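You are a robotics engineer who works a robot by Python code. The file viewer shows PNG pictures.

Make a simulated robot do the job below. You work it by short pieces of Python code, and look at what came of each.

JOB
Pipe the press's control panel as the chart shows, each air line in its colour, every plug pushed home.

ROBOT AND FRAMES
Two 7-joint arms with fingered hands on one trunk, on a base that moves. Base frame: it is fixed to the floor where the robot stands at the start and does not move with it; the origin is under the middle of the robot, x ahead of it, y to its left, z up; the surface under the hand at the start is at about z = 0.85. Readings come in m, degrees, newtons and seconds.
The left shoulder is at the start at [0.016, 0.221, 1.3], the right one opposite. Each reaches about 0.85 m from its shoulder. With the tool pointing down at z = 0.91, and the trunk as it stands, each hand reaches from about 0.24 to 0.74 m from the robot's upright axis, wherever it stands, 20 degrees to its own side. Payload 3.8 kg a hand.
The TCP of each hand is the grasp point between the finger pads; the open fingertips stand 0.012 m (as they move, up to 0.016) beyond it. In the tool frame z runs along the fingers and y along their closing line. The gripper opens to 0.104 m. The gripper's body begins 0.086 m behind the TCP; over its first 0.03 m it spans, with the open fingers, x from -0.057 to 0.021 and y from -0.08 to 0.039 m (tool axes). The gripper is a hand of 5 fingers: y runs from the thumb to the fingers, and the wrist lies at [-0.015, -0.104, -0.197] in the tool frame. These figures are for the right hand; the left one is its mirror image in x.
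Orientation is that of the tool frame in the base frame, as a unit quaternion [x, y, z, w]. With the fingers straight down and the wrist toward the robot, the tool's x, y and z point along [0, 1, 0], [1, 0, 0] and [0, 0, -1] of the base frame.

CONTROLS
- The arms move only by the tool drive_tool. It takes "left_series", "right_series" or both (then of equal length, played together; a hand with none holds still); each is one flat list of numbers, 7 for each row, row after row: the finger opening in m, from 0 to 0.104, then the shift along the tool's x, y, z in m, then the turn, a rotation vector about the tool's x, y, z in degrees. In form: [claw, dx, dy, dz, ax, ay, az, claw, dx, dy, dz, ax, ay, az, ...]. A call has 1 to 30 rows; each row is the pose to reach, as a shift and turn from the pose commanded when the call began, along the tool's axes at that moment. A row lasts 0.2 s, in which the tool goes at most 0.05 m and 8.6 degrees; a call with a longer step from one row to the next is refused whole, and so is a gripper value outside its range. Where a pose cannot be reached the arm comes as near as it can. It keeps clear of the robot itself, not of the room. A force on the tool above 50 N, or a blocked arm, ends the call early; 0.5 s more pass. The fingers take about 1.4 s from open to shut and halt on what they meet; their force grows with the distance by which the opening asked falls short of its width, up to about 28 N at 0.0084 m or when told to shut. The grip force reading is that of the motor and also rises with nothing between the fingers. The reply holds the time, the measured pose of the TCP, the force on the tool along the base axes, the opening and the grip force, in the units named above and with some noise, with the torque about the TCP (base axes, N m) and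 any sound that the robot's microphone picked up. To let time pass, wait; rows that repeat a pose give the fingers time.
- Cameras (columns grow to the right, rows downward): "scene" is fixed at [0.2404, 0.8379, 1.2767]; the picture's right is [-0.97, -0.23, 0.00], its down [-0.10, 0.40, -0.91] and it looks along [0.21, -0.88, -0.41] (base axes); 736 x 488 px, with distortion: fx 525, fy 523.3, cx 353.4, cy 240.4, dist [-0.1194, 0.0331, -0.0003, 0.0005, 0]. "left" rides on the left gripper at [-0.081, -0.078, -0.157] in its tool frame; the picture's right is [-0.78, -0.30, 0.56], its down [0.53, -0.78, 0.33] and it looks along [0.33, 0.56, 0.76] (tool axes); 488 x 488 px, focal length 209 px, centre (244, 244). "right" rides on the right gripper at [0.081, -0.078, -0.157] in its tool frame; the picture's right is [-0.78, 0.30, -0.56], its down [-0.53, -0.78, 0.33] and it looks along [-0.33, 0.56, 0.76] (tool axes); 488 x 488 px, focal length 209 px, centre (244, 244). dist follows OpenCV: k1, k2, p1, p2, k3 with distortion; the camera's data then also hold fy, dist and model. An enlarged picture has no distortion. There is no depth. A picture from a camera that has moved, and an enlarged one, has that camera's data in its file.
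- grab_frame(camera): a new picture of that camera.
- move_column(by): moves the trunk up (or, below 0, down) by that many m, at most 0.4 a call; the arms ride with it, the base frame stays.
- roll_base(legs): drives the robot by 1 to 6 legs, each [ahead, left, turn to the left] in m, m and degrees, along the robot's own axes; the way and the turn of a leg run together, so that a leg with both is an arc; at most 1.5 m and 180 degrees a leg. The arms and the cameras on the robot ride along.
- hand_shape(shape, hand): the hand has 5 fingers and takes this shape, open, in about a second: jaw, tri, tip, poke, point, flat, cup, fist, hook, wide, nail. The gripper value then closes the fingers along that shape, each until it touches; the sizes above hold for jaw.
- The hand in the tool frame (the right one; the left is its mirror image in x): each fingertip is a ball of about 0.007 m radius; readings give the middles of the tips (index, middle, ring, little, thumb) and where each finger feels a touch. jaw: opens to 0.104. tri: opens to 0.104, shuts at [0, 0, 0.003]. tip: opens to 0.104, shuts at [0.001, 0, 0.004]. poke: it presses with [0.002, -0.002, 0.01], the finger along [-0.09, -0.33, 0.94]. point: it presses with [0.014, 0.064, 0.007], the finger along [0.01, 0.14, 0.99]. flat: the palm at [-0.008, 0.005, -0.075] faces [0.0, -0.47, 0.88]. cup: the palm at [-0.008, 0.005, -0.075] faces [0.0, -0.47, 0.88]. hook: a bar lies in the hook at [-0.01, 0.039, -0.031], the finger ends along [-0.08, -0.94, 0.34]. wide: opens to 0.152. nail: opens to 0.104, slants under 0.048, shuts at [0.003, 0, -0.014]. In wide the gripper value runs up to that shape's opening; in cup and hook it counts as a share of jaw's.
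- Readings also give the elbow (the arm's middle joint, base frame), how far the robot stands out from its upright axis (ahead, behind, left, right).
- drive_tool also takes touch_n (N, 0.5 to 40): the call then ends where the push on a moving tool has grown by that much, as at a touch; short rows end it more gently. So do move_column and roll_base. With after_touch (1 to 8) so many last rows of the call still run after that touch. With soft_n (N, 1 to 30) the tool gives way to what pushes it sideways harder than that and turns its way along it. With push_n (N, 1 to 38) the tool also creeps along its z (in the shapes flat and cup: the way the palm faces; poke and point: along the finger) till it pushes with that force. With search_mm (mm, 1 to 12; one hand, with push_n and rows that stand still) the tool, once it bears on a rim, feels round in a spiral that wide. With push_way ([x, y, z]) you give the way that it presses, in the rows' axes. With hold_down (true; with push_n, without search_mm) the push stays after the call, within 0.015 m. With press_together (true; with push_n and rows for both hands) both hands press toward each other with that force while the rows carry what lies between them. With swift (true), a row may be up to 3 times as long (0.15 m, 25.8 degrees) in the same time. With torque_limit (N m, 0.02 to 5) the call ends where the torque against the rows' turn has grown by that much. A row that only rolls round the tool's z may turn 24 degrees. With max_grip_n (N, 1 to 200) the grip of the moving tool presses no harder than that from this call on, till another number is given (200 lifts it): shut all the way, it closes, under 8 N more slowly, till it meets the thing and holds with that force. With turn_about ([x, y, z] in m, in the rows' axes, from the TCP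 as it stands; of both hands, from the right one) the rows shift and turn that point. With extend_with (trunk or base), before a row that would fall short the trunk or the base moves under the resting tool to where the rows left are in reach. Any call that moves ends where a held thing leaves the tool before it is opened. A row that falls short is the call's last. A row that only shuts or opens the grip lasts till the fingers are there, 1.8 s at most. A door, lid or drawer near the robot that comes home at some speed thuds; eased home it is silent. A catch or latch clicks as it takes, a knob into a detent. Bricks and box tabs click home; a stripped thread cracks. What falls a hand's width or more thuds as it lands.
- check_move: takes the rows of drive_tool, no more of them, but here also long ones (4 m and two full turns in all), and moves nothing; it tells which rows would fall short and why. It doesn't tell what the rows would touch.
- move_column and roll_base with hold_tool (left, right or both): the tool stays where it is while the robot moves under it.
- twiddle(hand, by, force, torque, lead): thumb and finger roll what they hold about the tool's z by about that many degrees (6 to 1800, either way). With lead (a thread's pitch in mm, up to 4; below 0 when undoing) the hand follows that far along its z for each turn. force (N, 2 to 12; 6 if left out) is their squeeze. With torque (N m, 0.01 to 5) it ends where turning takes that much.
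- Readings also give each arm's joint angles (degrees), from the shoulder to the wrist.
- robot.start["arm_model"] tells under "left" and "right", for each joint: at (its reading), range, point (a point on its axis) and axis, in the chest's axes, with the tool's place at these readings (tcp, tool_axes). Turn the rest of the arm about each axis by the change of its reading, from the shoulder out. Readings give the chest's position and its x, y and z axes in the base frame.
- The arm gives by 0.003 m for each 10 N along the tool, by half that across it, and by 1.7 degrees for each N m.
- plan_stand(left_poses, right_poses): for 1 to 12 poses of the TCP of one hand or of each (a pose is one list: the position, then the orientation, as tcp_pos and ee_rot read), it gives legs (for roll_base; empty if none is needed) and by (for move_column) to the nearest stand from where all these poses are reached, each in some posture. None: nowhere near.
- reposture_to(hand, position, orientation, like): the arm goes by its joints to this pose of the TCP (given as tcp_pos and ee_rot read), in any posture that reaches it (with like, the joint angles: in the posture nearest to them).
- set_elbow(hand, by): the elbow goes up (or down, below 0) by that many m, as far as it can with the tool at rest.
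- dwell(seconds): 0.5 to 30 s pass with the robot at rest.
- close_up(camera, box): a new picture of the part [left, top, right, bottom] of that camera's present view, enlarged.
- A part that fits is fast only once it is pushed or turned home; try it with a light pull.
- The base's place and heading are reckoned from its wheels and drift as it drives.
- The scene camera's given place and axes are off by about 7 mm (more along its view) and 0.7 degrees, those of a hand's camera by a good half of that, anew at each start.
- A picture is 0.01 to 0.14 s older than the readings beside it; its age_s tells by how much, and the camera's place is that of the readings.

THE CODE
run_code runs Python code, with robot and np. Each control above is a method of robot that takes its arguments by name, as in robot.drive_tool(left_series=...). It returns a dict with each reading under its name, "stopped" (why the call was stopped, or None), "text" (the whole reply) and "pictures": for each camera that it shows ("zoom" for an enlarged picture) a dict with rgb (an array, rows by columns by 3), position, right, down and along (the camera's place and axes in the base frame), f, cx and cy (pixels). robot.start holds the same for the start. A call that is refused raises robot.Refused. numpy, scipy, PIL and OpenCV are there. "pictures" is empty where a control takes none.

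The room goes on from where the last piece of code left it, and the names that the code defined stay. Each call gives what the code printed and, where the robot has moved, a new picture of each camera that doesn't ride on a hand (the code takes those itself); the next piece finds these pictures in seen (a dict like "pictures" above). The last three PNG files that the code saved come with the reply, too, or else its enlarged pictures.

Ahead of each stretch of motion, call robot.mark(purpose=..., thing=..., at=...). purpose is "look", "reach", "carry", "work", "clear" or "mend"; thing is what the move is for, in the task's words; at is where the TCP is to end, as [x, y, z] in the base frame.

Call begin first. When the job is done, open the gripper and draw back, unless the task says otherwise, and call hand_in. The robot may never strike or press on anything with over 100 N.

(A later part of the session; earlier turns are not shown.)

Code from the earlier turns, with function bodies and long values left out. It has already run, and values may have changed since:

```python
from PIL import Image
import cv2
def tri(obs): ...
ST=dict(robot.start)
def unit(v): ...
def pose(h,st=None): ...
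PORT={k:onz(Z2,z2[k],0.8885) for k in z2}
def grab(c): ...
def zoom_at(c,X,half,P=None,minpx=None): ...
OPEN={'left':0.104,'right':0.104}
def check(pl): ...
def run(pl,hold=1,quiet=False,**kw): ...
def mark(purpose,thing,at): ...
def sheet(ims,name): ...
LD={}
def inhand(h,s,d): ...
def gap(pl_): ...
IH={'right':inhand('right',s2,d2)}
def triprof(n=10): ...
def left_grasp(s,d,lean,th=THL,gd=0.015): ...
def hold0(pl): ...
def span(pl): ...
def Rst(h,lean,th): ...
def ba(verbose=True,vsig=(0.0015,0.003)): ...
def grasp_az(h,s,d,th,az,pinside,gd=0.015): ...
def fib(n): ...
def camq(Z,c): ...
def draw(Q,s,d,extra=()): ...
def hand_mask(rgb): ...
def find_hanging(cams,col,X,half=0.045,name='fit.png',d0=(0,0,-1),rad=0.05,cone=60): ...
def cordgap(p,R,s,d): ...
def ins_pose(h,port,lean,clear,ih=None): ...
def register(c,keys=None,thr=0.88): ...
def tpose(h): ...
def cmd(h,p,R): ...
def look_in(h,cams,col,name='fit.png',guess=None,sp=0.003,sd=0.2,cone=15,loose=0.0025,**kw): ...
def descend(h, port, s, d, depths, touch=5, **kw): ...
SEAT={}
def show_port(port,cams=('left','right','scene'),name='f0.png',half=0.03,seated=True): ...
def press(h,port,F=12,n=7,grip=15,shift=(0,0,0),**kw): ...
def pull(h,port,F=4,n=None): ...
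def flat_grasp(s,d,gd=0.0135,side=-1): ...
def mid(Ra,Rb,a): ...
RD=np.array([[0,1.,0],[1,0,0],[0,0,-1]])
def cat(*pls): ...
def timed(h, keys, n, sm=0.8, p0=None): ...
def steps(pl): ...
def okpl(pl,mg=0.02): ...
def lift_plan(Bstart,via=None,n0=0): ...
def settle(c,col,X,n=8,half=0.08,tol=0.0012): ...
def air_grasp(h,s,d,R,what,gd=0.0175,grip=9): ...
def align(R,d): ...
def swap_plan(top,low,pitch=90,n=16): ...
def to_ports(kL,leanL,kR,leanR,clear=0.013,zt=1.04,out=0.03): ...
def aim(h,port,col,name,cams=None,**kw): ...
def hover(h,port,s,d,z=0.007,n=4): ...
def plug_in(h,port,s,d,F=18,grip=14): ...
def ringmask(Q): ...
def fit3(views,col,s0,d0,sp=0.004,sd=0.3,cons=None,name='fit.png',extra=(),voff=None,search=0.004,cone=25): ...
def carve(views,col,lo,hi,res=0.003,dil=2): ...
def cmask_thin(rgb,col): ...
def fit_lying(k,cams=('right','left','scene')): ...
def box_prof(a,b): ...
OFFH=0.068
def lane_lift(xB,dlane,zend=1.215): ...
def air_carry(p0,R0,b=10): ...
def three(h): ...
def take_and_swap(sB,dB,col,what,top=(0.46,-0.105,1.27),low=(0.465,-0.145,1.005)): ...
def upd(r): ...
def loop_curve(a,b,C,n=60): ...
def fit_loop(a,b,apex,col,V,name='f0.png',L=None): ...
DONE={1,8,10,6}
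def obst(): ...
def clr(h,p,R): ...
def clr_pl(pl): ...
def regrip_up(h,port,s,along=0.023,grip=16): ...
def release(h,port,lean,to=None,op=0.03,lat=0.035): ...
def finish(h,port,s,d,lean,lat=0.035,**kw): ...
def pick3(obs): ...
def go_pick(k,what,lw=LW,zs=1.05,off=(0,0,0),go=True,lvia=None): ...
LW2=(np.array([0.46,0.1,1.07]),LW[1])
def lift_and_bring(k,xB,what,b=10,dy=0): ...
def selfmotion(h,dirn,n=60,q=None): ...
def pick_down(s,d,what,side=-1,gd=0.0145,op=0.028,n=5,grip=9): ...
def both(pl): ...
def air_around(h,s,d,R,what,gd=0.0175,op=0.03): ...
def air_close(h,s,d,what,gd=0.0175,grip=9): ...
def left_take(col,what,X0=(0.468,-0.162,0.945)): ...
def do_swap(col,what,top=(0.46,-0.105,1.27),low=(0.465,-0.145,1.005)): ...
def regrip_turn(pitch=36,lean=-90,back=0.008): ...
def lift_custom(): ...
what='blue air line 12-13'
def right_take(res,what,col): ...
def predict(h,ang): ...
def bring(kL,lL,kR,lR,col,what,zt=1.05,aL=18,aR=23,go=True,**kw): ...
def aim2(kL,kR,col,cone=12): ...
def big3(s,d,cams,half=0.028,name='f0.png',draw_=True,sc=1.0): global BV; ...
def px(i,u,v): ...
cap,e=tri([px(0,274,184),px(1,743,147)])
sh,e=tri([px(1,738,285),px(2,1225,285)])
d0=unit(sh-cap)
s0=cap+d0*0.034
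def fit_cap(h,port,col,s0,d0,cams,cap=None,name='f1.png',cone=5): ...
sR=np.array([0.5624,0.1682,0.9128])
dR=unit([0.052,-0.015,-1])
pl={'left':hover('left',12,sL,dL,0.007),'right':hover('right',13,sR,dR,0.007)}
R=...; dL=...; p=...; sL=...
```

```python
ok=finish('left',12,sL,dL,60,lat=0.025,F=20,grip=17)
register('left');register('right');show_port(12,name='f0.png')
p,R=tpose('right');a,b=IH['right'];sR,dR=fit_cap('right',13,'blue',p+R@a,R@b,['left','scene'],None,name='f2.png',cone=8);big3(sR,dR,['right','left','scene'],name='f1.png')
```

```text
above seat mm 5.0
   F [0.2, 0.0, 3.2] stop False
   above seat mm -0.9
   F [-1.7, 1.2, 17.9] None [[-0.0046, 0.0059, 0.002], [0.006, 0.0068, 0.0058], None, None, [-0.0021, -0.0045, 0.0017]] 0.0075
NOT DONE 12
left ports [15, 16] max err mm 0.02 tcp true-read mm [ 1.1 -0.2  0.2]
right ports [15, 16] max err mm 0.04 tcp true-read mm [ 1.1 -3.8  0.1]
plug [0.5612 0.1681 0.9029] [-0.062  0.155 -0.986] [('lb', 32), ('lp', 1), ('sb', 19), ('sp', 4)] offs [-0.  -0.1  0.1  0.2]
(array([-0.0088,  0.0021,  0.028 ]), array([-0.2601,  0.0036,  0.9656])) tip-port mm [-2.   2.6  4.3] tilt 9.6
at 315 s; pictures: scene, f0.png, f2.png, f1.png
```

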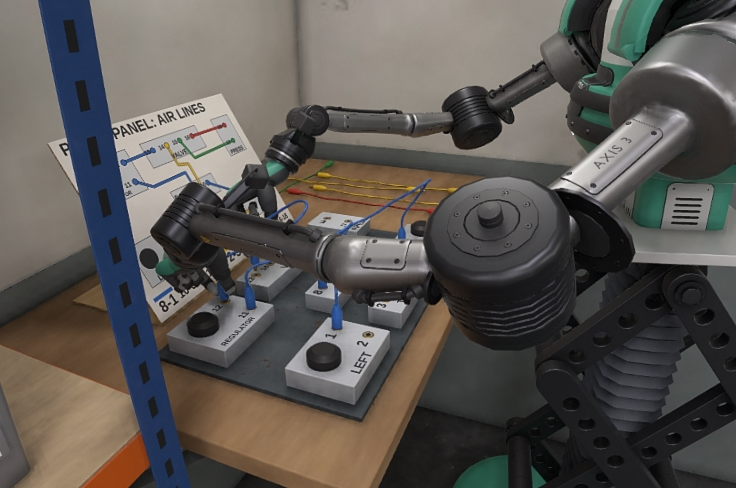

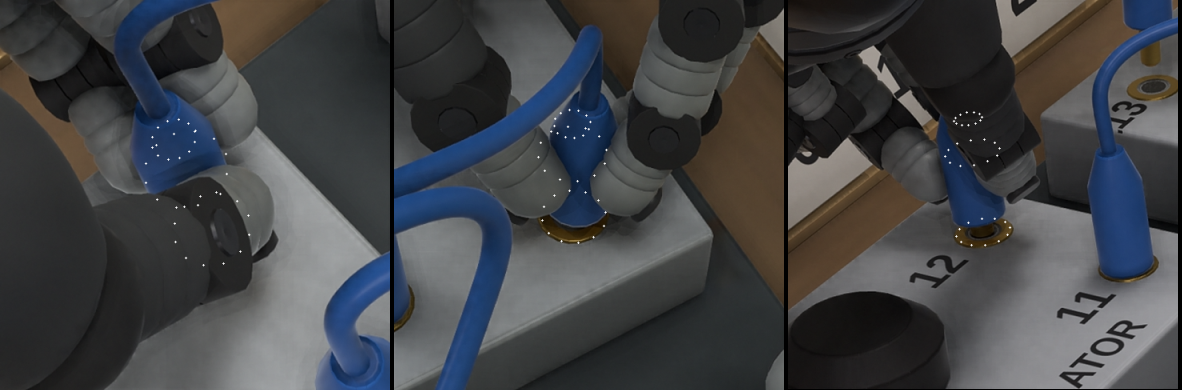

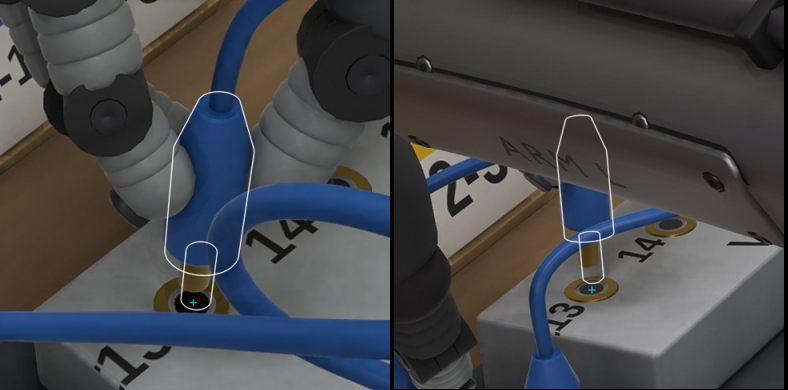

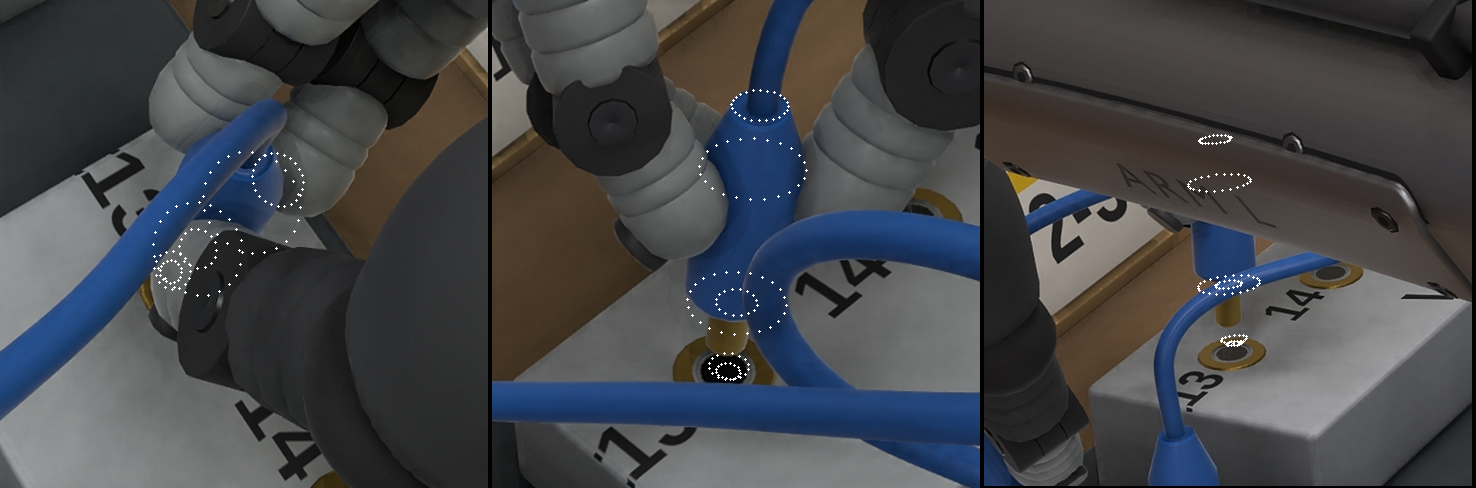

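```python
p,R=tpose('left');s0=PORT[12]+[0,0,0.0045];d0=unit([-0.06,0,-1]);sL,dL=aim('left',12,'blue','f1.png',cone=8,guess=(R.T@(s0-p),R.T@d0),sp=0.002)
top=sL-dL*0.018;sh=np.r_[(PORT[12]-top)[:2],0];sh=np.clip(sh*1.0+[-0.0008,0,0],-0.003,0.003);print('shift',sh)
r=press('left',12,F=24,n=7,grip=19,shift=sh);print(r.get('heard'))
register('left');register('right');show_port(12,name='f0.png')
```

```text
plug [0.5751 0.2518 0.8906] [-0.067  0.02  -0.998] [('lb', 23), ('rb', 21), ('rp', 0), ('sb', 44), ('sp', 3)] offs [ 0.  -0.   0.2 -0.4  0.   0.2]
  in hand left [0.0056 0.0005 0.0164] [ 0.398 -0.135  0.907] angle 23.7 touch along/radial [(np.float64(-17.9), np.float64(4.7)), (np.float64(-10.3), np.float64(6.8)), (np.float64(-15.7), np.float64(7.3))]
  tip-port mm [-0.5  0.2 -8.2] tilt 4.0
shift [-0.0025  0.0004  0.    ]
t 316.6 stopped: None
  left [0.5725, 0.2531, 0.899] F [1.7, -3.2, 20.0] T [0.06, -0.24, -0.06] open 0.0092 19.0 q [51.4, 41.3, -55.6, 73.1, 92.9, -48.0, -12.7] elb [0.2127, 0.5004, 1.1045]
  right [0.559, 0.1662, 0.9309] F [-0.2, 0.0, 0.0] T [0.01, 0.01, 0.01] open 0.0053 9.3 q [52.2, 15.8, -52.7, 74.8, 57.2, -55.7, 21.1] elb [0.2578, -0.1678, 1.0772]
  extra {'left_mean force': [1.05, -1.16, 18.12], 'left_touch': [[-0.0052, 0.0028, -0.0009], [0.0097, 0.006, 0.0035], None, None, [-0.0047, -0.0023, -0.001]], 'right_mean force': [0.15, 0.07, -0.22], 'right_touch': [[0.0064, 0.0052, 0.0032], [-0.0044, 0.0058, 0.0066], None, None, [-0.0007, -0.0071, 0.0025]], "left joints allow a turn about the tool's z of": [40.0, -130.0]}
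   above seat mm -9.5
None
left ports [15, 16, 18] max err mm 0.05 tcp true-read mm [-0.7  1.2 -0.2]
right ports [15, 16] max err mm 0.02 tcp true-read mm [ 1.4 -2.1  0.2]
at 317 s; pictures: scene, f1.png, f0.png
```

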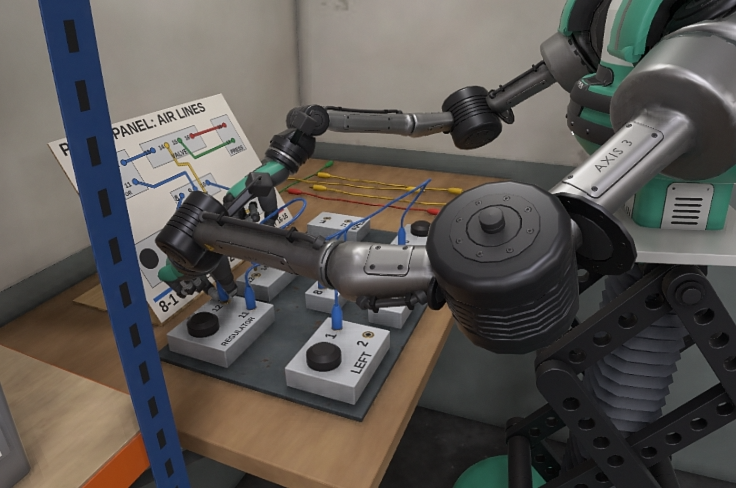

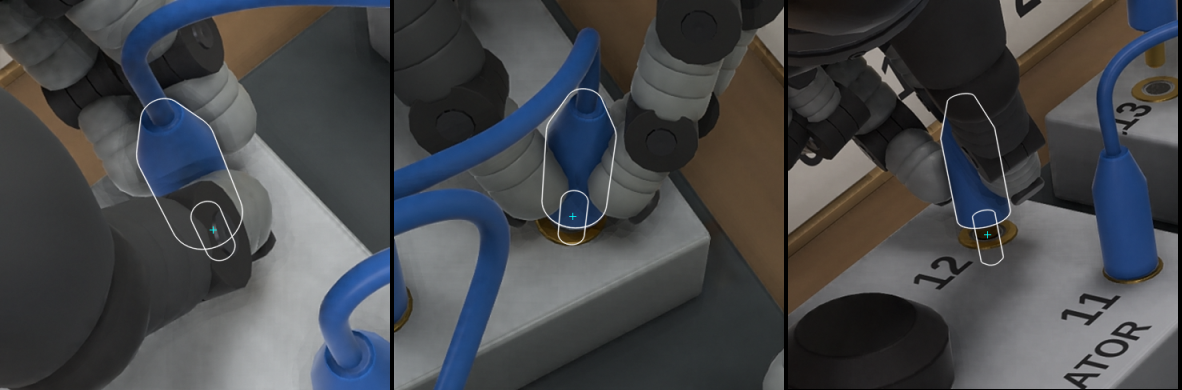

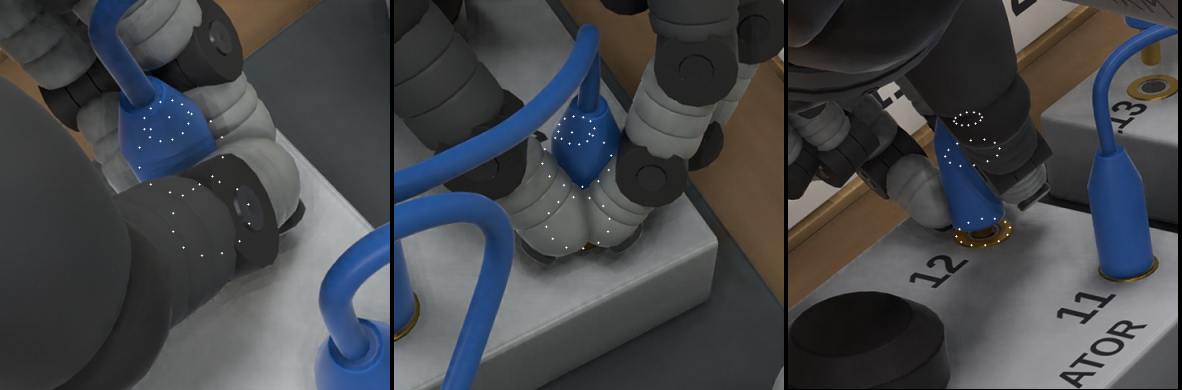

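```python
def taper_pose(h,port,lean,zs,th=12,along=0.029):
    R=Rst(h,lean,th);b=R.T@[0,0,-1.];a=np.array([0,0.0008,0.0])+b*along;return np.r_[PORT[port][:2],zs]-R@a,R,(a,b)
def unload_to(h,port,lean,zs,op=0.022,**kw):
    p,R=pose(h);pt,Rt,ih=taper_pose(h,port,lean,zs,**kw);pc,Rc=cmd(h,pt,Rt);f=np.array([0,0,ST[h+'_force'][2]*0.0005])
    ps=[(p+f*0.7,R),(p+f,R)]+[(p+f+(pc-p)*a,mid(R,Rc,a)) for a in triprof(3)];pl={h:(ps,[0,op,op,op,op])}
    g=gap({h:([(pc,Rc)],[0])});print(g)
    if g[0]>0.02:
        mark('mend','plug in port %d (grip its taper)'%port,pc);return run(both(pl),hold=0)
r=unload_to('left',12,60,PORT[12][2]+0.0045)
register('left');register('right')
p,R=tpose('left');s0=PORT[12]+[0,0,0.0045];d0=unit([-0.03,0,-1]);sL,dL=aim('left',12,'blue','f1.png',cone=8,guess=(R.T@(s0-p),R.T@d0),sp=0.002)
```

```text
(0.053, 0, 7, 7)
t 318.0 stopped: None
  left [0.5732, 0.253, 0.9138] F [0.3, -0.2, 0.5] T [0.0, -0.01, 0.01] open 0.0223 0.0 q [58.1, 42.5, -62.2, 81.1, 75.2, -52.5, 3.0] elb [0.2242, 0.5059, 1.1275]
  right [0.5617, 0.1675, 0.93] F [0.5, -0.4, 0.2] T [-0.03, 0.0, 0.01] open 0.0053 8.9 q [52.3, 15.8, -52.6, 74.9, 57.2, -55.7, 21.2] elb [0.2578, -0.1678, 1.0772]
  extra {'right_touch': [[0.0063, 0.0059, 0.0034], [-0.0042, 0.0063, 0.0075], None, None, [0.0003, -0.0058, 0.0034]], "left joints allow a turn about the tool's z of": [60.0, -130.0], "right joints allow a turn about the tool's z of": [100.0, -60.0]}
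left ports [14, 15, 16, 18] max err mm 0.05 tcp true-read mm [ 0.6 -0.   0.5]
right ports [14, 15, 16] max err mm 0.03 tcp true-read mm [ 0.9 -2.6  0.9]
plug [0.5752 0.2526 0.8893] [-0.003 -0.021 -1.   ] [('lb', 34), ('rb', 55), ('sb', 48), ('sp', 0)] offs [-0.   0.   0.1 -0.2  0.3 -0.1]
  in hand left [0.0055 0.0019 0.0244] [0.187 0.032 0.982] angle 10.8 touch along/radial []
  tip-port mm [ 0.5  0.4 -9.5] tilt 1.2
at 318 s; pictures: scene, f1.png
```

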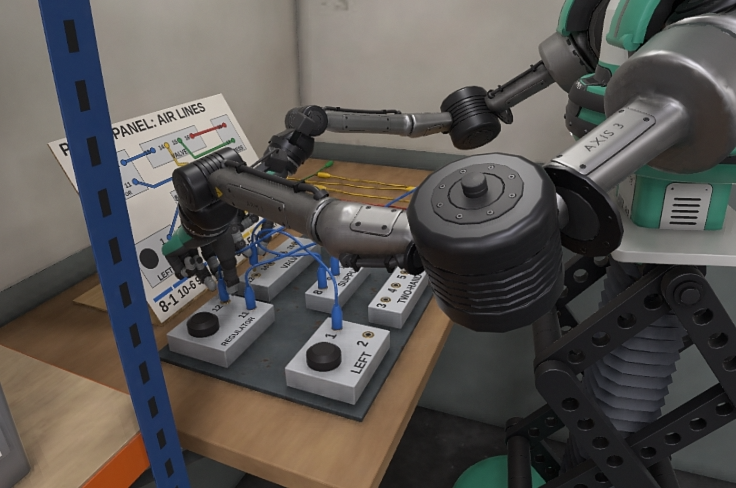

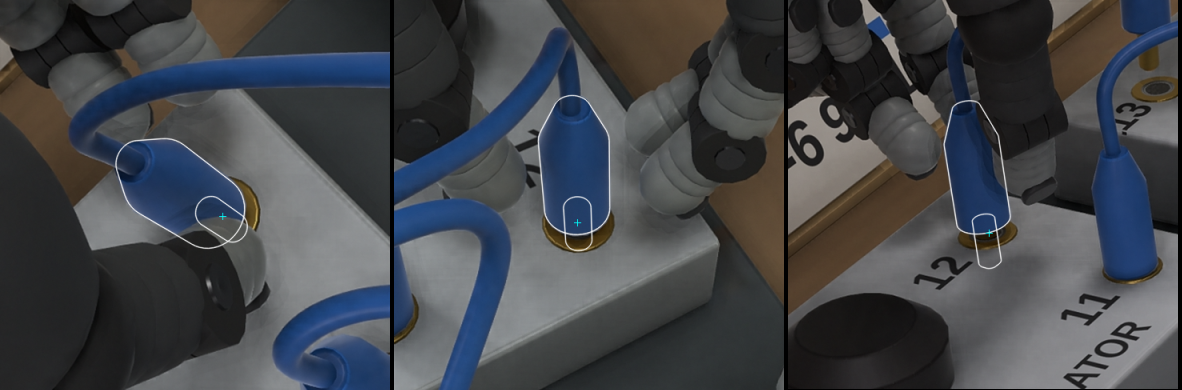

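```python
def press(h,port,F=12,n=7,grip=15,shift=(0,0,0),comp=0.00012,**kw):
    p,R=pose(h);mark('work','press plug home in port %d'%port,[p[0],p[1],SEAT[h]])
    f=unit(np.r_[R[:2,1],0]);cs=-f*comp*max(0,F-ST[h+'_force'][2])
    ps=[(p+np.array(shift)*min(1,(i+1)/2)+cs*(1-np.exp(-(i+1)/2.2)),R) for i in range(n)]
    r=run({h:(ps,[0.0]*n)},hold=0,push_n=F,push_way=[float(a) for a in R.T@[0,0,-1.]],max_grip_n=grip,**kw);print('   above seat mm %.1f'%((pose(h)[0][2]-SEAT[h])*1e3));return r
def grip_taper(h,port,s,d,along=0.029,grip=12):
    p,R=pose(h);pt,Rt=tpose(h);c=s-d*(along-0.003);dv=c-(pt+Rt@[0,0.0005,0.003]);print('shift mm',(dv*1e3).round(1))
    mark('mend','plug in port %d (grip its taper)'%port,p+dv)
    r=run(both({h:([(p+dv,R)]*4,[OPEN[h],0,0,0])}),hold=0,max_grip_n=grip);SEAT[h]=pose(h)[0][2]-(s[2]-PORT[port][2]);return r
r=grip_taper('left',12,sL,dL)
if all(r['left_touch'][i] for i in (0,1,4)):
    r=press('left',12,F=22,n=8,grip=18);print(r.get('heard'))
register('left');register('right');show_port(12,name='f0.png')
```

```text
shift mm [1.3 0.9 3.9]
t 320.6 stopped: None
  left [0.5723, 0.2535, 0.9181] F [1.1, -0.4, -0.8] T [0.03, -0.01, -0.01] open 0.0078 10.6 q [58.4, 42.6, -62.0, 81.2, 75.5, -52.9, 2.9] elb [0.2262, 0.5046, 1.1275]
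  right [0.5618, 0.1673, 0.9297] F [-0.2, 0.0, 0.1] T [0.02, 0.01, 0.01] open 0.0062 12.4 q [52.3, 15.8, -52.7, 74.9, 57.2, -55.7, 21.1] elb [0.2578, -0.1678, 1.0772]
  extra {'left_mean force': [0.32, -0.14, 0.09], 'left_touch': [[-0.0035, 0.0017, 0.0042], [0.0059, 0.0042, 0.0062], None, None, [0.0009, -0.0084, 0.0034]], 'right_mean force': [-0.02, 0.08, -0.1], 'right_touch': [[0.0052, 0.0057, 0.0032], [-0.0056, 0.0066, 0.0078], None, None, [0.0008, -0.0063, 0.003]], "left joints allow a turn about the tool's z of": [60.0, -130.0], "right joints allow a turn about the tool's z of": [100.0, -60.0]}
t 322.7 stopped: None
  left [0.5732, 0.253, 0.9081] F [-0.4, -0.2, 18.8] T [0.01, -0.08, -0.03] open 0.0061 17.9 q [57.0, 42.3, -61.8, 80.5, 75.1, -51.0, 2.1] elb [0.2214, 0.5019, 1.1231]
  right [0.5593, 0.1671, 0.932] F [-0.7, 0.2, -0.7] T [-0.01, 0.03, 0.01] open 0.0071 11.6 q [52.2, 15.8, -52.7, 74.8, 57.2, -55.7, 21.1] elb [0.2578, -0.1678, 1.0772]
  extra {'left_touch': [[-0.0041, 0.0005, 0.002], [0.0062, 0.0065, 0.0056], None, None, [-0.0002, -0.007, 0.0018]], 'right_touch': [[0.0056, 0.0066, 0.0023], [-0.0052, 0.0069, 0.0075], None, None, [0.0, -0.0054, 0.0034]], "left joints allow a turn about the tool's z of": [60.0, -130.0], 'heard': 'snap'}
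   above seat mm -5.5
snap
left ports [14, 15, 16] max err mm 0.03 tcp true-read mm [ 0.4 -0.9  1.1]
right ports [15, 16] max err mm 0.05 tcp true-read mm [ 1.2 -2.6 -0.6]
at 323 s; pictures: scene, f0.png
```

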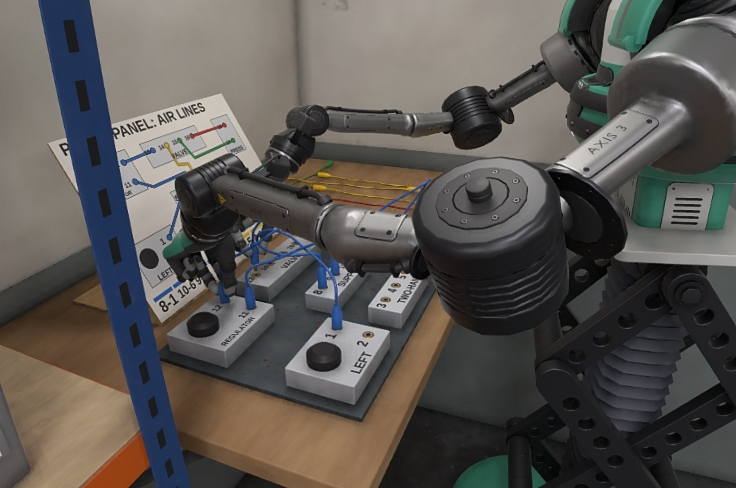

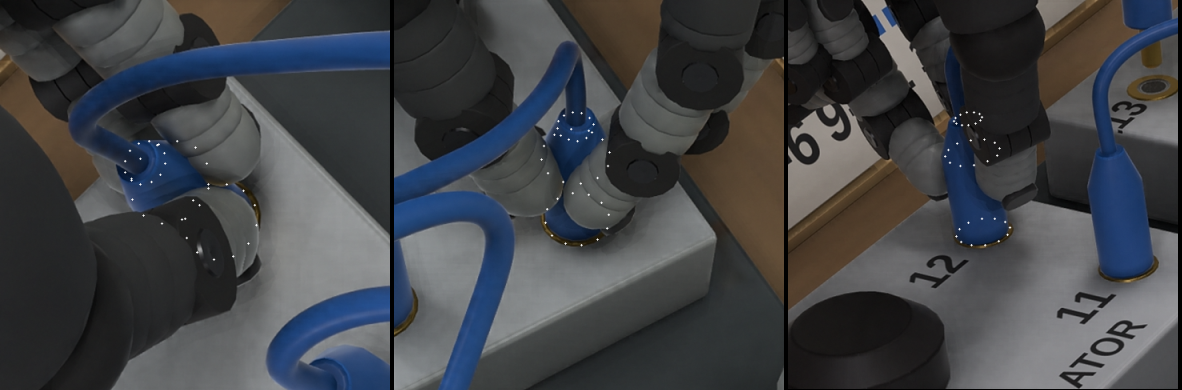

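```python
r=pull('left',12)
if r['left_force'][2]<-1.5:
    release('left',12,60,lat=0.02);DONE.add(12)
    register('left');register('right');show_port(12,name='f0.png')
    p,R=tpose('right');IH['right']=(np.array([-0.0105,0.002,0.0228]),unit([-0.42,-0.02,0.91]));a,b=IH['right'];big3(p+R@a,R@b,['right','left','scene'],name='f1.png',draw_=False)
```

```text
pull: F [2.5, -2.6, -3.7] rose mm 3.8 stopped None None
left ports [15, 18] max err mm 0.01 tcp true-read mm [ 0.3 -0.1 -0.1]
right ports [15, 16] max err mm 0.01 tcp true-read mm [ 0.5 -1.3  0.8]
at 326 s; pictures: scene, f0.png, f1.png
```

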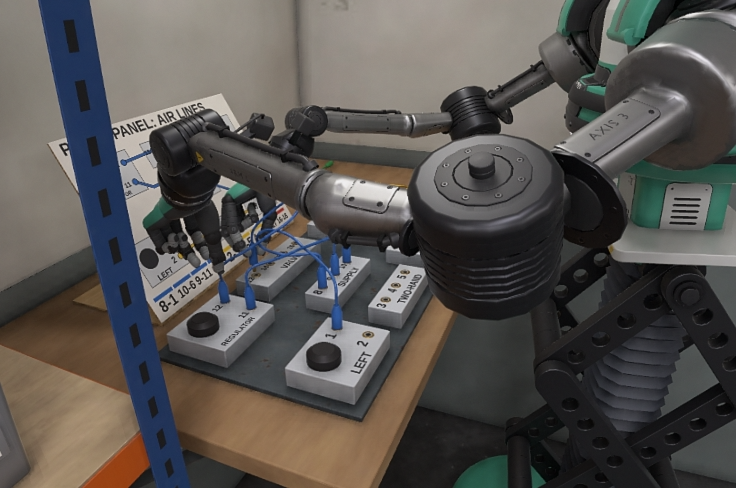

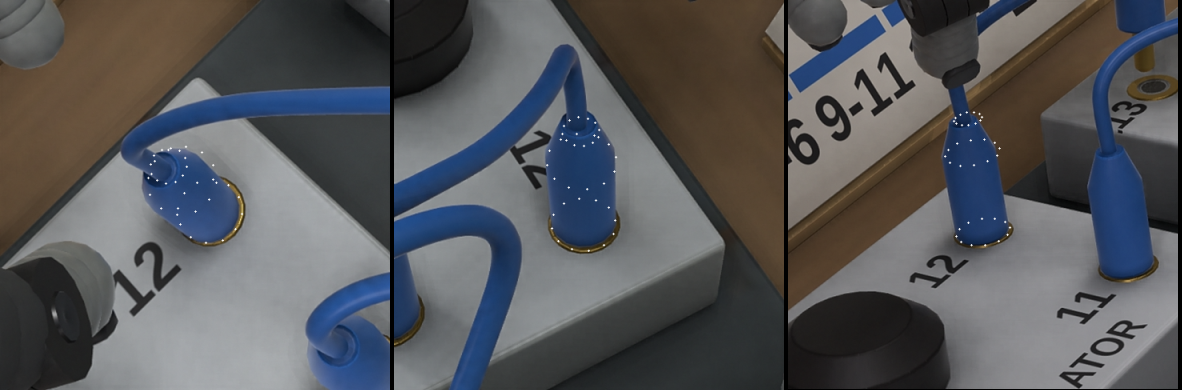

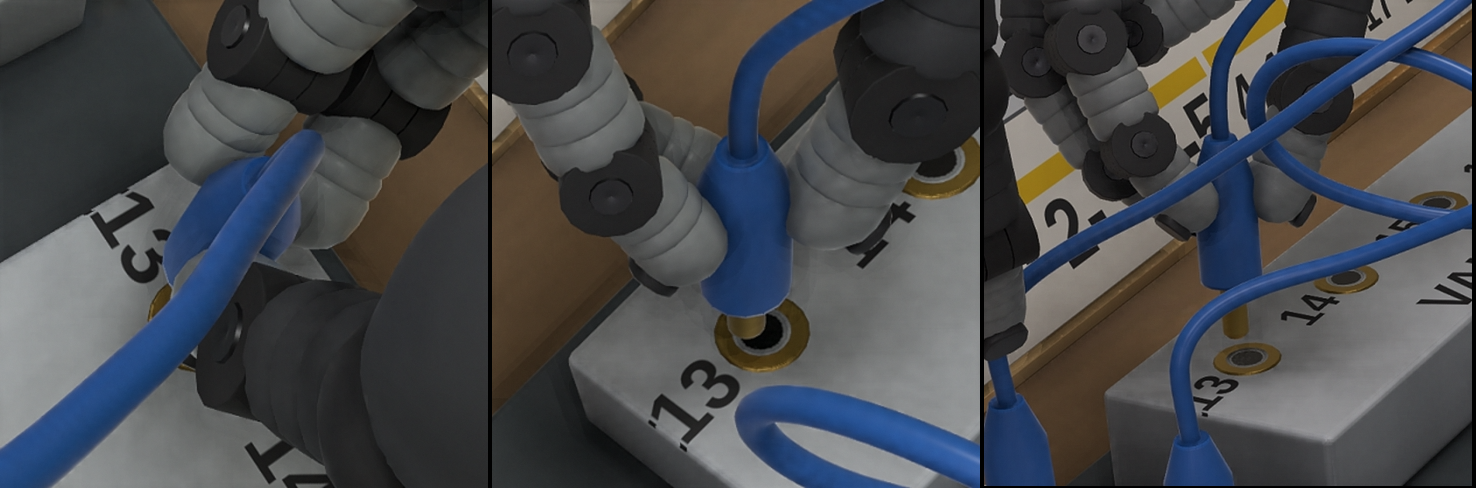

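```python
def aimv(h,port,col,s0,d0,vo,name='f1.png',cone=8,sp=0.002,search=0.003,cons=None):
    V=[(zoom_at(c,s0-d0*0.008,0.035),c) for c in vo]
    s,d=fit3(V,col,s0,d0,sp=sp,sd=0.1,search=search,cone=cone,name=name,voff=vo,extra=[PORT[port]],cons=cons)
    p,R=tpose(h);IH[h]=(R.T@(s-p),R.T@d);print(IH[h],'tip-port mm',((s+d*0.014-PORT[port])*1e3).round(1),'tilt %.1f'%np.degrees(np.arccos(-d[2])));return s,d
tip,e=tri([px(1,746,325),px(2,1235,333)]);print(tip,e,(tip-PORT[13])*1e3)
sh,e=tri([px(1,746,285),px(2,1230,277)]);print(sh,e)
cap,e=tri([px(1,743,153),px(2,1218,136)]);print(cap,e,unit(tip-cap),np.linalg.norm(tip-cap))
d0=unit(tip-cap);s0=tip-d0*0.014
sR,dR=aimv('right',13,'blue',s0,d0,{'left':0.0003,'scene':0.0003,'right':0.0006},cone=5)
```

```text
[0.5629 0.1712 0.8932] [7.511022056789606e-05, 7.511022056788227e-05] [0.5693 3.4893 8.4162]
[0.5626 0.171  0.9074] [0.0002710148141620707, 0.0002710148141621395]
[0.5633 0.1678 0.9409] [0.00030807094669300467, 0.00030807094669295983] [-0.008   0.0713 -0.9974] 0.047785763891211516
plug [0.5629 0.1697 0.9065] [-0.013  0.067 -0.998] [('lb', 37), ('lp', 1), ('sb', 26), ('sp', 8), ('rb', 21)] offs [-0.2 -0.1  0.1 -0.  -0.4  0.4]
(array([-0.0082,  0.0011,  0.022 ]), array([-0.3584,  0.0085,  0.9335])) tip-port mm [0.4 2.9 7.7] tilt 3.9
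at 326 s; pictures: f1.png
```

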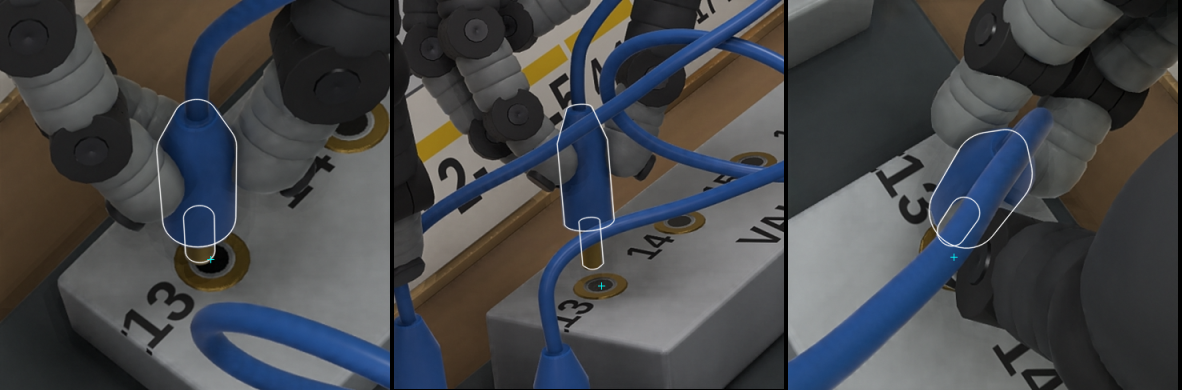

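```python
sR=sR+[0,0.0003,0]
ok=finish('right',13,sR,dR,-63,lat=0.025,F=21,grip=17)
register('left');register('right');show_port(13,name='f0.png')
```

```text
above seat mm 10.2
   F [0.2, -0.8, 4.5] stop False
   above seat mm -2.2
   F [-0.9, -2.2, 18.9] snap [[0.0067, 0.0067, 0.0028], [-0.0037, 0.0078, 0.0108], None, None, [0.0025, -0.0049, 0.0034]] 0.0066
pull: F [1.7, 0.6, -5.9] rose mm 3.1 stopped None None
DONE 13
left ports [14, 16, 18] max err mm 0.03 tcp true-read mm [ 0.3 -0.   0.2]
right ports [15, 16] max err mm 0.01 tcp true-read mm [ 1.4 -2.7  0.6]
at 334 s; pictures: scene, f0.png
```

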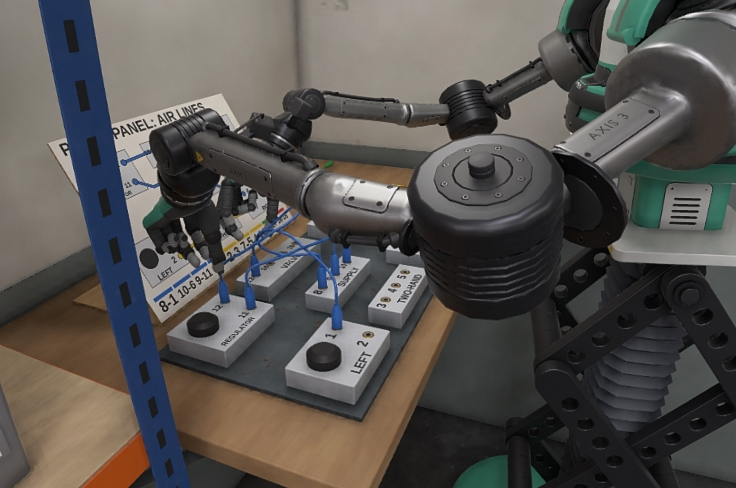

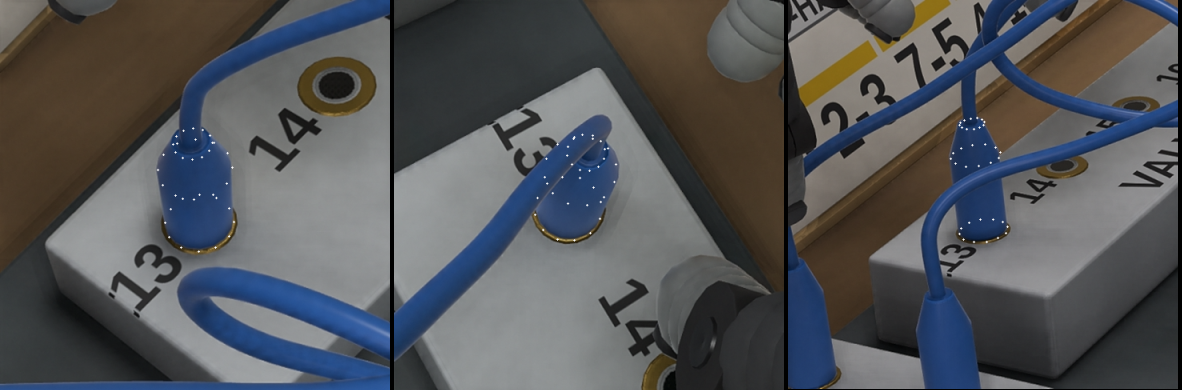

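```python
V=[camq(zoom_at('scene',[0.51,0.2,0.96],0.11),'scene'),camq(grab('right'),'right'),camq(grab('left'),'left')]
X=fit_loop(12,13,(0.46,0.17,1.0),'blue',V,L=0.31)
go_pick('Y1n','yellow air line 2-3',lw=LW2,go=False,zs=1.06)
```

```text
(12, 13) len 0.310 cost 13.9 [[0.544, 0.234, 0.963], [0.5, 0.214, 0.985], [0.482, 0.2, 1.0], [0.482, 0.161, 0.997], [0.514, 0.151, 0.987]]
(0.092, 0, 8, 8) wall 0.208 {'right': (0.019, 10, [0.55, 0.162, 0.95], 0), 'left': (0.026, 10, [0.565, 0.245, 0.945], 0)}
19 rows: every row is in reach
at 334 s; pictures: scene, f0.png
```

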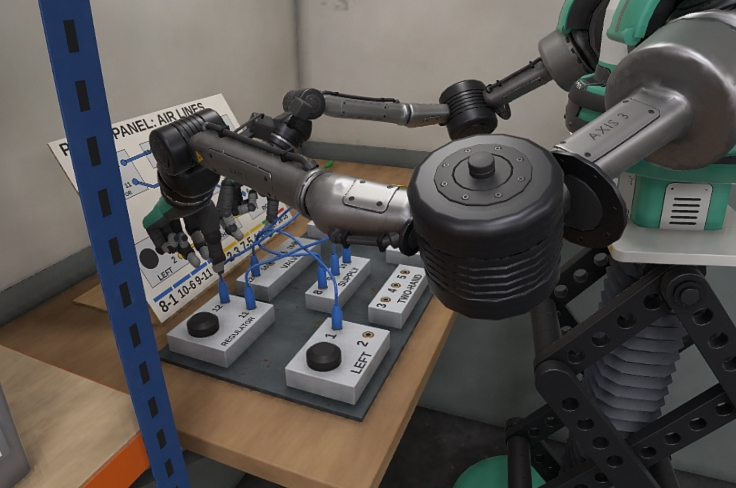

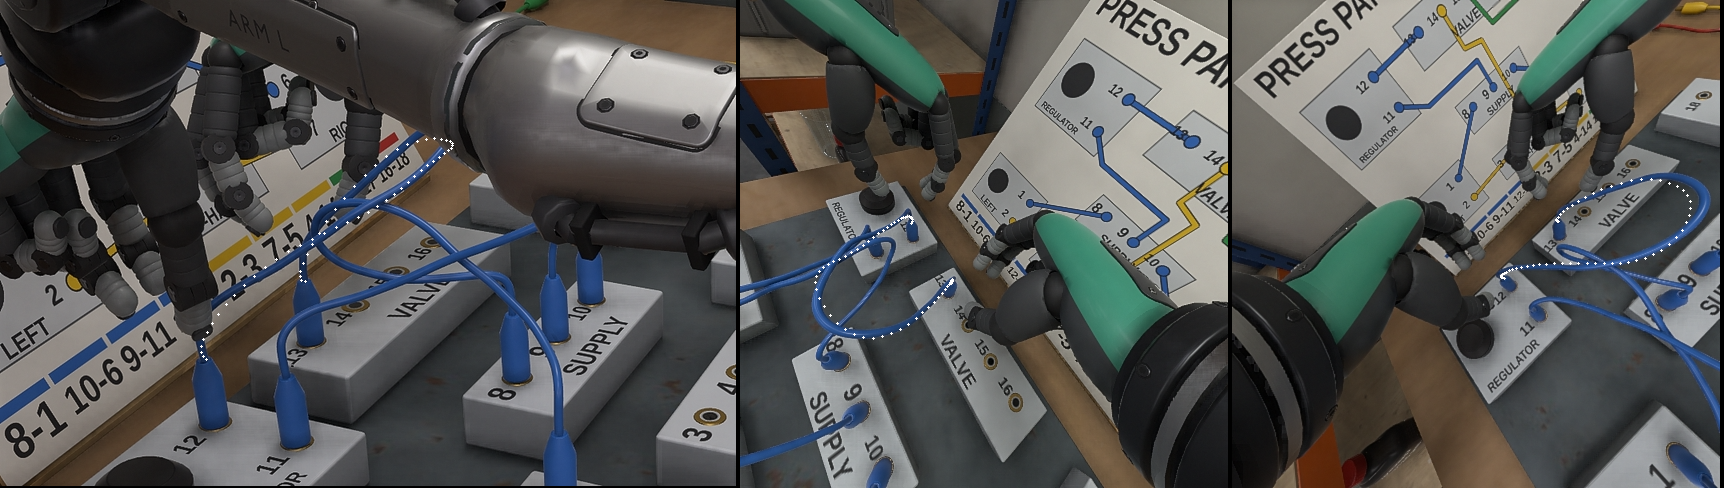

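```python
what='yellow air line 2-3'
if go_pick('Y1n',what,lw=LW2,zs=1.06):
    s,d=fit_lying('Y1n',cams=('right','left'));inhand('right',s,d)
    pg,Rg=flat_grasp(s,d,0.0145);print(check({'right':([(np.r_[pg[:2],0.857],Rg)],[0.03])}))
```

```text
(0.092, 0, 8, 8) wall 0.208 {'right': (0.019, 10, [0.55, 0.162, 0.95], 0), 'left': (0.026, 10, [0.565, 0.245, 0.945], 0)}
19 rows: every row is in reach
t 338.2 stopped: None
  left [0.4612, 0.0993, 1.0685] F [-0.8, -0.6, -0.6] T [0.03, -0.02, 0.03] open 0.0366 0.0 q [59.6, 43.8, -58.8, 121.1, 50.8, -64.5, 76.2] elb [0.2243, 0.5098, 1.1359]
  right [0.2564, -0.2834, 0.8929] F [-0.3, -0.3, -0.4] T [0.01, 0.02, 0.03] open 0.0333 0.0 q [27.3, 86.7, -58.2, 135.7, 46.3, -102.9, 153.9] elb [0.0541, -0.406, 1.2147]
  extra {"left joints allow a turn about the tool's z of": [220.0, -110.0], "right joints allow a turn about the tool's z of": [20.0, -30.0]}
plug [ 0.2468 -0.2731  0.8577] [-0.986  0.168 -0.001] [('ru', 64)] offs [ 0. -0.]
in hand right [-0.011  -0.0085  0.0352] [-1.    -0.     0.005] angle -89.7
1 rows: every row is in reach
True
at 338 s; pictures: scene, fit.png
```

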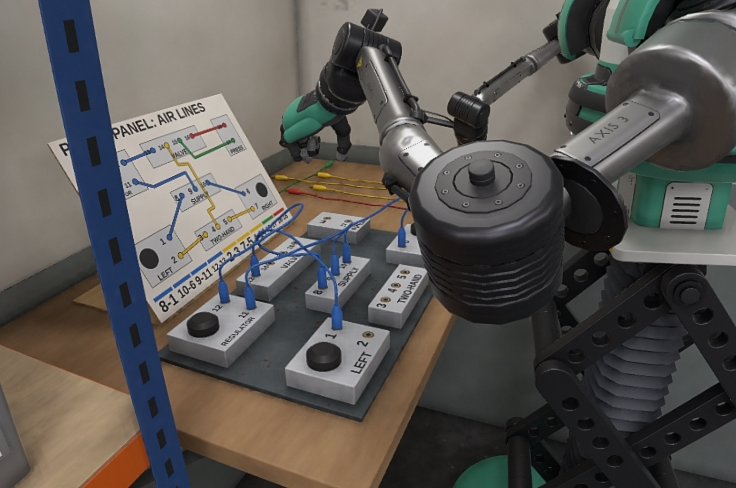

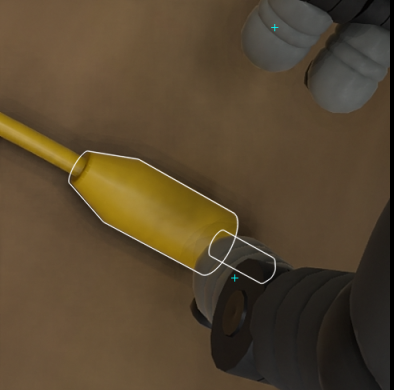

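```python
def lift_and_bring(k,xB,what,b=10,dy=0):
    pl=lane_lift(xB,-LD[k],1.225);ps,os=pl['right'];pl={'right':([(p+[0,dy*min(1,i/8),0],R) for i,(p,R) in enumerate(ps)],os)}
    if not okpl(pl): return False
    mark('carry',what,pl['right'][0][-1][0]);r=run(pl,hold=0,quiet=True);print(r['stopped'],r['right_tcp_pos'],r['right_joint angles'],r.get('right_touch'),r['right_opening'])
    if r['stopped'] or not three('right'): return False
    pl=air_carry(*pose('right'),b=b)
    if not okpl(pl): return False
    mark('carry',what,pl['right'][0][-1][0]);r=run(pl,hold=1);return not r['stopped'] and three('right')
pl=lane_lift(0.51,-LD['Y1n'],1.225);res=None
if check(pl):
    r=pick_down(s+[-0.0005,-0.0005,0],d,what)
    if three('right') and lift_and_bring('Y1n',0.51,what,b=7):
        if left_take('yellow',what,X0=(0.467,-0.16,0.945)): res=do_swap('yellow',what)
```

```text
19 rows: every row is in reach
None [0.2601, -0.2781, 0.8638] [-0.5, -0.6, 0.0]
t 342.3 stopped: None
  left [0.461, 0.0995, 1.0686] F [-0.6, 0.1, 0.6] T [0.01, 0.05, 0.02] open 0.0366 0.2 q [59.6, 43.8, -58.8, 121.1, 50.8, -64.5, 76.2] elb [0.2243, 0.5098, 1.1359]
  right [0.2601, -0.2772, 0.8623] F [-0.4, 0.4, 3.9] T [0.06, 0.0, 0.01] open 0.0071 8.8 q [25.5, 81.2, -60.0, 131.5, 41.4, -103.0, 154.6] elb [0.0653, -0.3965, 1.1879]
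  extra {'left_mean force': [0.06, 0.05, -0.13], 'right_mean force': [0.07, 0.84, 2.29], 'right_touch': [[0.0089, 0.0065, 0.0049], [-0.0093, 0.0049, 0.0054], None, None, [0.0006, -0.0087, 0.0045]], "right joints allow a turn about the tool's z of": [30.0, -360.0]}
gap (0.23, 6, 8, 0) steps {'right': (np.float64(0.035), np.float64(0.0))}
19 rows: right hand would fall short: row 7, 8, 9, 10 (row 7: joint 3, 6 at its end (1 is at the shoulder); short by 0.029 m and 0.0 degrees; another posture of the arm reaches the last pose; with extend_with the robot looks for a place from which the rows are in reach)
at 342 s; pictures: scene
```

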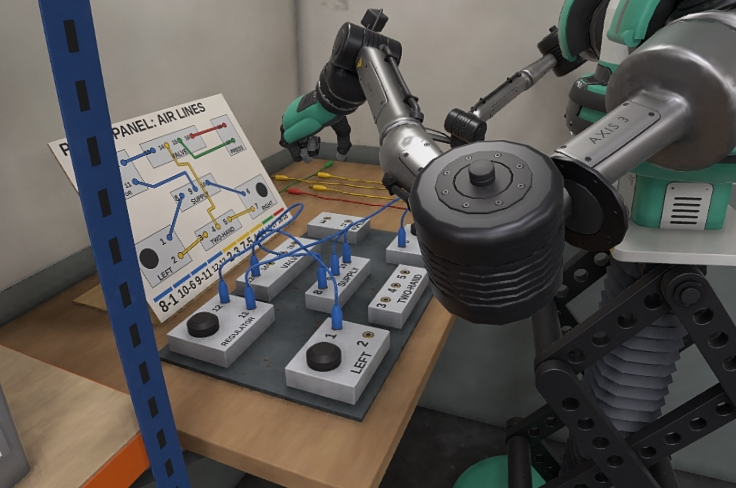

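```python
def lane_lift2(xB,dlane,zend=1.225,fw=(0.3,0.75),rot=0.0,dy=0):
    r0=pose('right');u=unit([dlane[0],dlane[1],0]);p0=r0[0];h0=p0+r0[1][:,0]*OFFH;h1=p0+u*(xB-p0[0])/u[0]+[0,dy,0]
    def K(i,a,z,b):
        R=mid(r0[1],RD,rot*b);return (i,np.r_[(h0+(h1-h0)*a-R[:,0]*OFFH)[:2],z],R,0)
    return hold0({'right':timed('right',[(1,p0+[0,0,0.008],r0[1],0),K(4,fw[0],0.96,0.1),K(10,fw[1],1.15,0.55),K(14,1,1.178,0.85),K(18,1,zend,1),K(19,1,zend+0.002,1)],19)})
for fw,rot in[((0.3,0.75),0),((0.3,0.75),0.4),((0.25,0.65),0.5),((0.3,0.8),0.7)]:
    pl=lane_lift2(0.51,-LD['Y1n'],fw=fw,rot=rot);print(fw,rot,okpl(pl))
```

```text
gap (0.232, 6, 8, 0) steps {'right': (np.float64(0.035), np.float64(0.0))}
19 rows: every row is in reach
(0.3, 0.75) 0 True
gap (0.248, 4, 8, 0) steps {'right': (np.float64(0.035), np.float64(3.0))}
19 rows: every row is in reach
(0.3, 0.75) 0.4 True
gap (0.251, 4, 8, 0) steps {'right': (np.float64(0.035), np.float64(3.7))}
19 rows: every row is in reach
(0.25, 0.65) 0.5 True
gap (0.256, 4, 8, 0) steps {'right': (np.float64(0.037), np.float64(5.2))}
19 rows: every row is in reach
(0.3, 0.8) 0.7 True
at 342 s; pictures: scene
```

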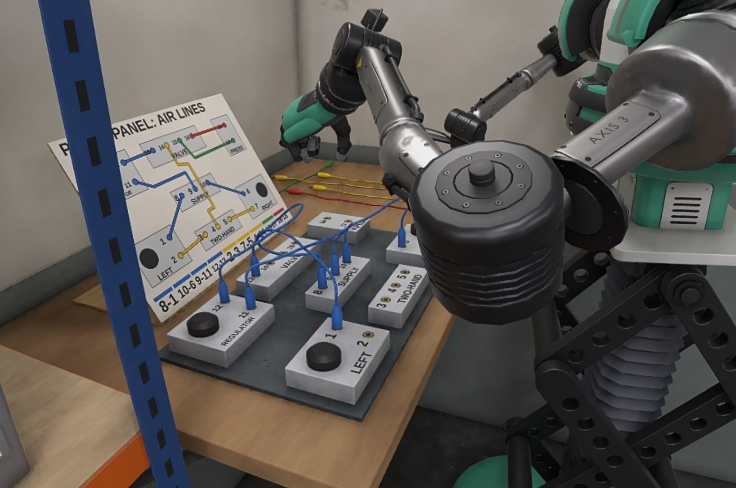

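```python
def lane_lift2(xB,dlane,zend=1.225,lag=0.10,f0=0.4,rot=0.4,dy=0):
    r0=pose('right');u=unit([dlane[0],dlane[1],0]);p0=r0[0];h0=p0+r0[1][:,0]*OFFH;h1=p0+u*(xB-p0[0])/u[0]+[0,dy,0];a1=1-lag/np.linalg.norm(h1-h0)
    def K(i,a,z,b):
        R=mid(r0[1],RD,rot*b);return (i,np.r_[(h0+(h1-h0)*a-R[:,0]*OFFH)[:2],z],R,0)
    return hold0({'right':timed('right',[(1,p0+[0,0,0.008],r0[1],0),K(4,a1*f0,0.962,0.1),K(10,a1,1.163,0.6),K(14,1,1.175,0.9),K(18,1,zend,1),K(19,1,zend+0.002,1)],19)})
def lift_and_bring(k,xB,what,b=10,**kw):
    pl=lane_lift2(xB,-LD[k],**kw)
    if not okpl(pl): return False
    mark('carry',what,pl['right'][0][-1][0]);r=run(pl,hold=0,quiet=True);print(r['stopped'],r['right_tcp_pos'],r['right_joint angles'],r.get('right_touch'),r['right_opening'])
    if r['stopped'] or not three('right'): return False
    pl=air_carry(*pose('right'),b=b)
    if not okpl(pl): return False
    mark('carry',what,pl['right'][0][-1][0]);r=run(pl,hold=1);return not r['stopped'] and three('right')
res=None
if lift_and_bring('Y1n',0.55,what,b=8):
    if left_take('yellow',what,X0=(0.467,-0.16,0.945)): res=do_swap('yellow',what)
```

```text
gap (0.248, 4, 8, 0) steps {'right': (np.float64(0.036), np.float64(3.3))}
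19 rows: every row is in reach
stopped in row 13 (right hand): the held thing left the tool; the commanded pose is now the measured one [0.4073, -0.3353, 1.1634] [111.4, 82.1, -90.6, 116.7, 62.2, -113.4, 96.6] None 0.0001
at 346 s; pictures: scene
```

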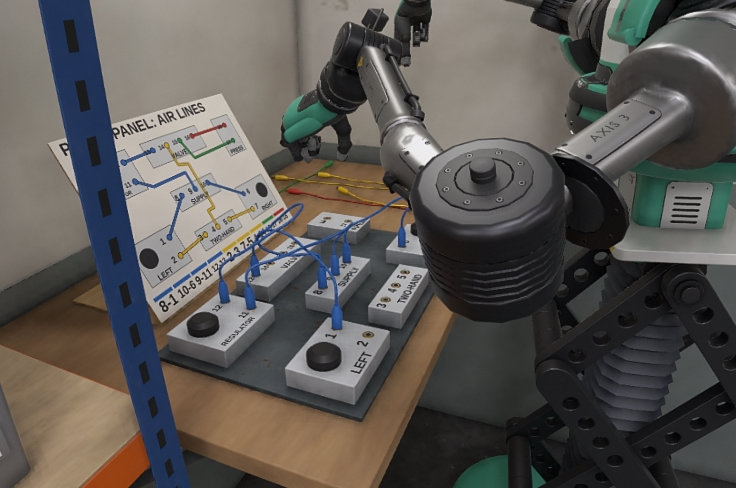

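```python
Ps={c:grab(c) for c in ['left','right']}
sheet([cv2.resize(np.ascontiguousarray(P['rgb']),None,fx=1.5,fy=1.5,interpolation=cv2.INTER_CUBIC) for P in Ps.values()],'f0.png')
Z2=zoom_at('right',[0.47,-0.33,0.85],0.22);Image.fromarray(Z2['rgb']).resize((976,976),Image.BICUBIC).save('f1.png');print(r['text'] if 0 else ST['text'])
```

```text
t: 345.9
left_tcp_pos: [0.4598, 0.1002, 1.0703]
left_ee_rot: [0.706, 0.648, -0.211, 0.192]
left_force: [-0.7, 0.4, 0.6]
left_wrist_torque: [-0.02, -0.04, 0.03]
left_opening: 0.0366
left_finger_force: 0.2
left_shape: tri
left_fingertips: [[-0.0093, 0.0259, 0.0041], [0.0089, 0.0267, 0.0036], [0.0248, -0.0069, -0.0548], [0.0358, -0.008, -0.0623], [0.0005, -0.0259, 0.004]]
left_joint angles: [59.7, 43.8, -59.0, 121.1, 50.8, -64.4, 76.3]
left_elbow: [0.2222, 0.5144, 1.1389]
right_tcp_pos: [0.4073, -0.3353, 1.1634]
right_ee_rot: [0.99, 0.143, 0.0, 0.001]
right_force: [-0.2, 0.6, 0.1]
right_wrist_torque: [0.0, -0.01, 0.0]
right_opening: 0.0001
right_finger_force: 4.5
right_shape: tri
right_fingertips: [[0.009, 0.0052, 0.0037], [-0.009, 0.0037, 0.0038], [-0.0246, -0.0072, -0.0546], [-0.0365, -0.0083, -0.062], [-0.0003, -0.0072, 0.0024]]
right_joint angles: [111.4, 82.1, -90.6, 116.7, 62.2, -113.4, 96.6]
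right_elbow: [0.0899, -0.4042, 1.2713]
right joints allow a turn about the tool's z of: [0.0, -190.0]
trunk travel left (down, up): [-0.323, 0.134]
robot x, y, heading: [-0.0022, 0.1081, -0.1]
stands out: [0.524, 0.318, 0.476, 0.572]
chest position: [-0.0162, 0.1061, 1.2521]
chest axes: [[0.9989, 0.0005, -0.0477], [-0.0005, 1.0, 0.0], [0.0477, 0.0, 0.9989]]
heard: thud
stopped in row 13 (right hand): the held thing left the tool; the commanded pose is now the measured one
at 348 s; pictures: f0.png, f1.png
```

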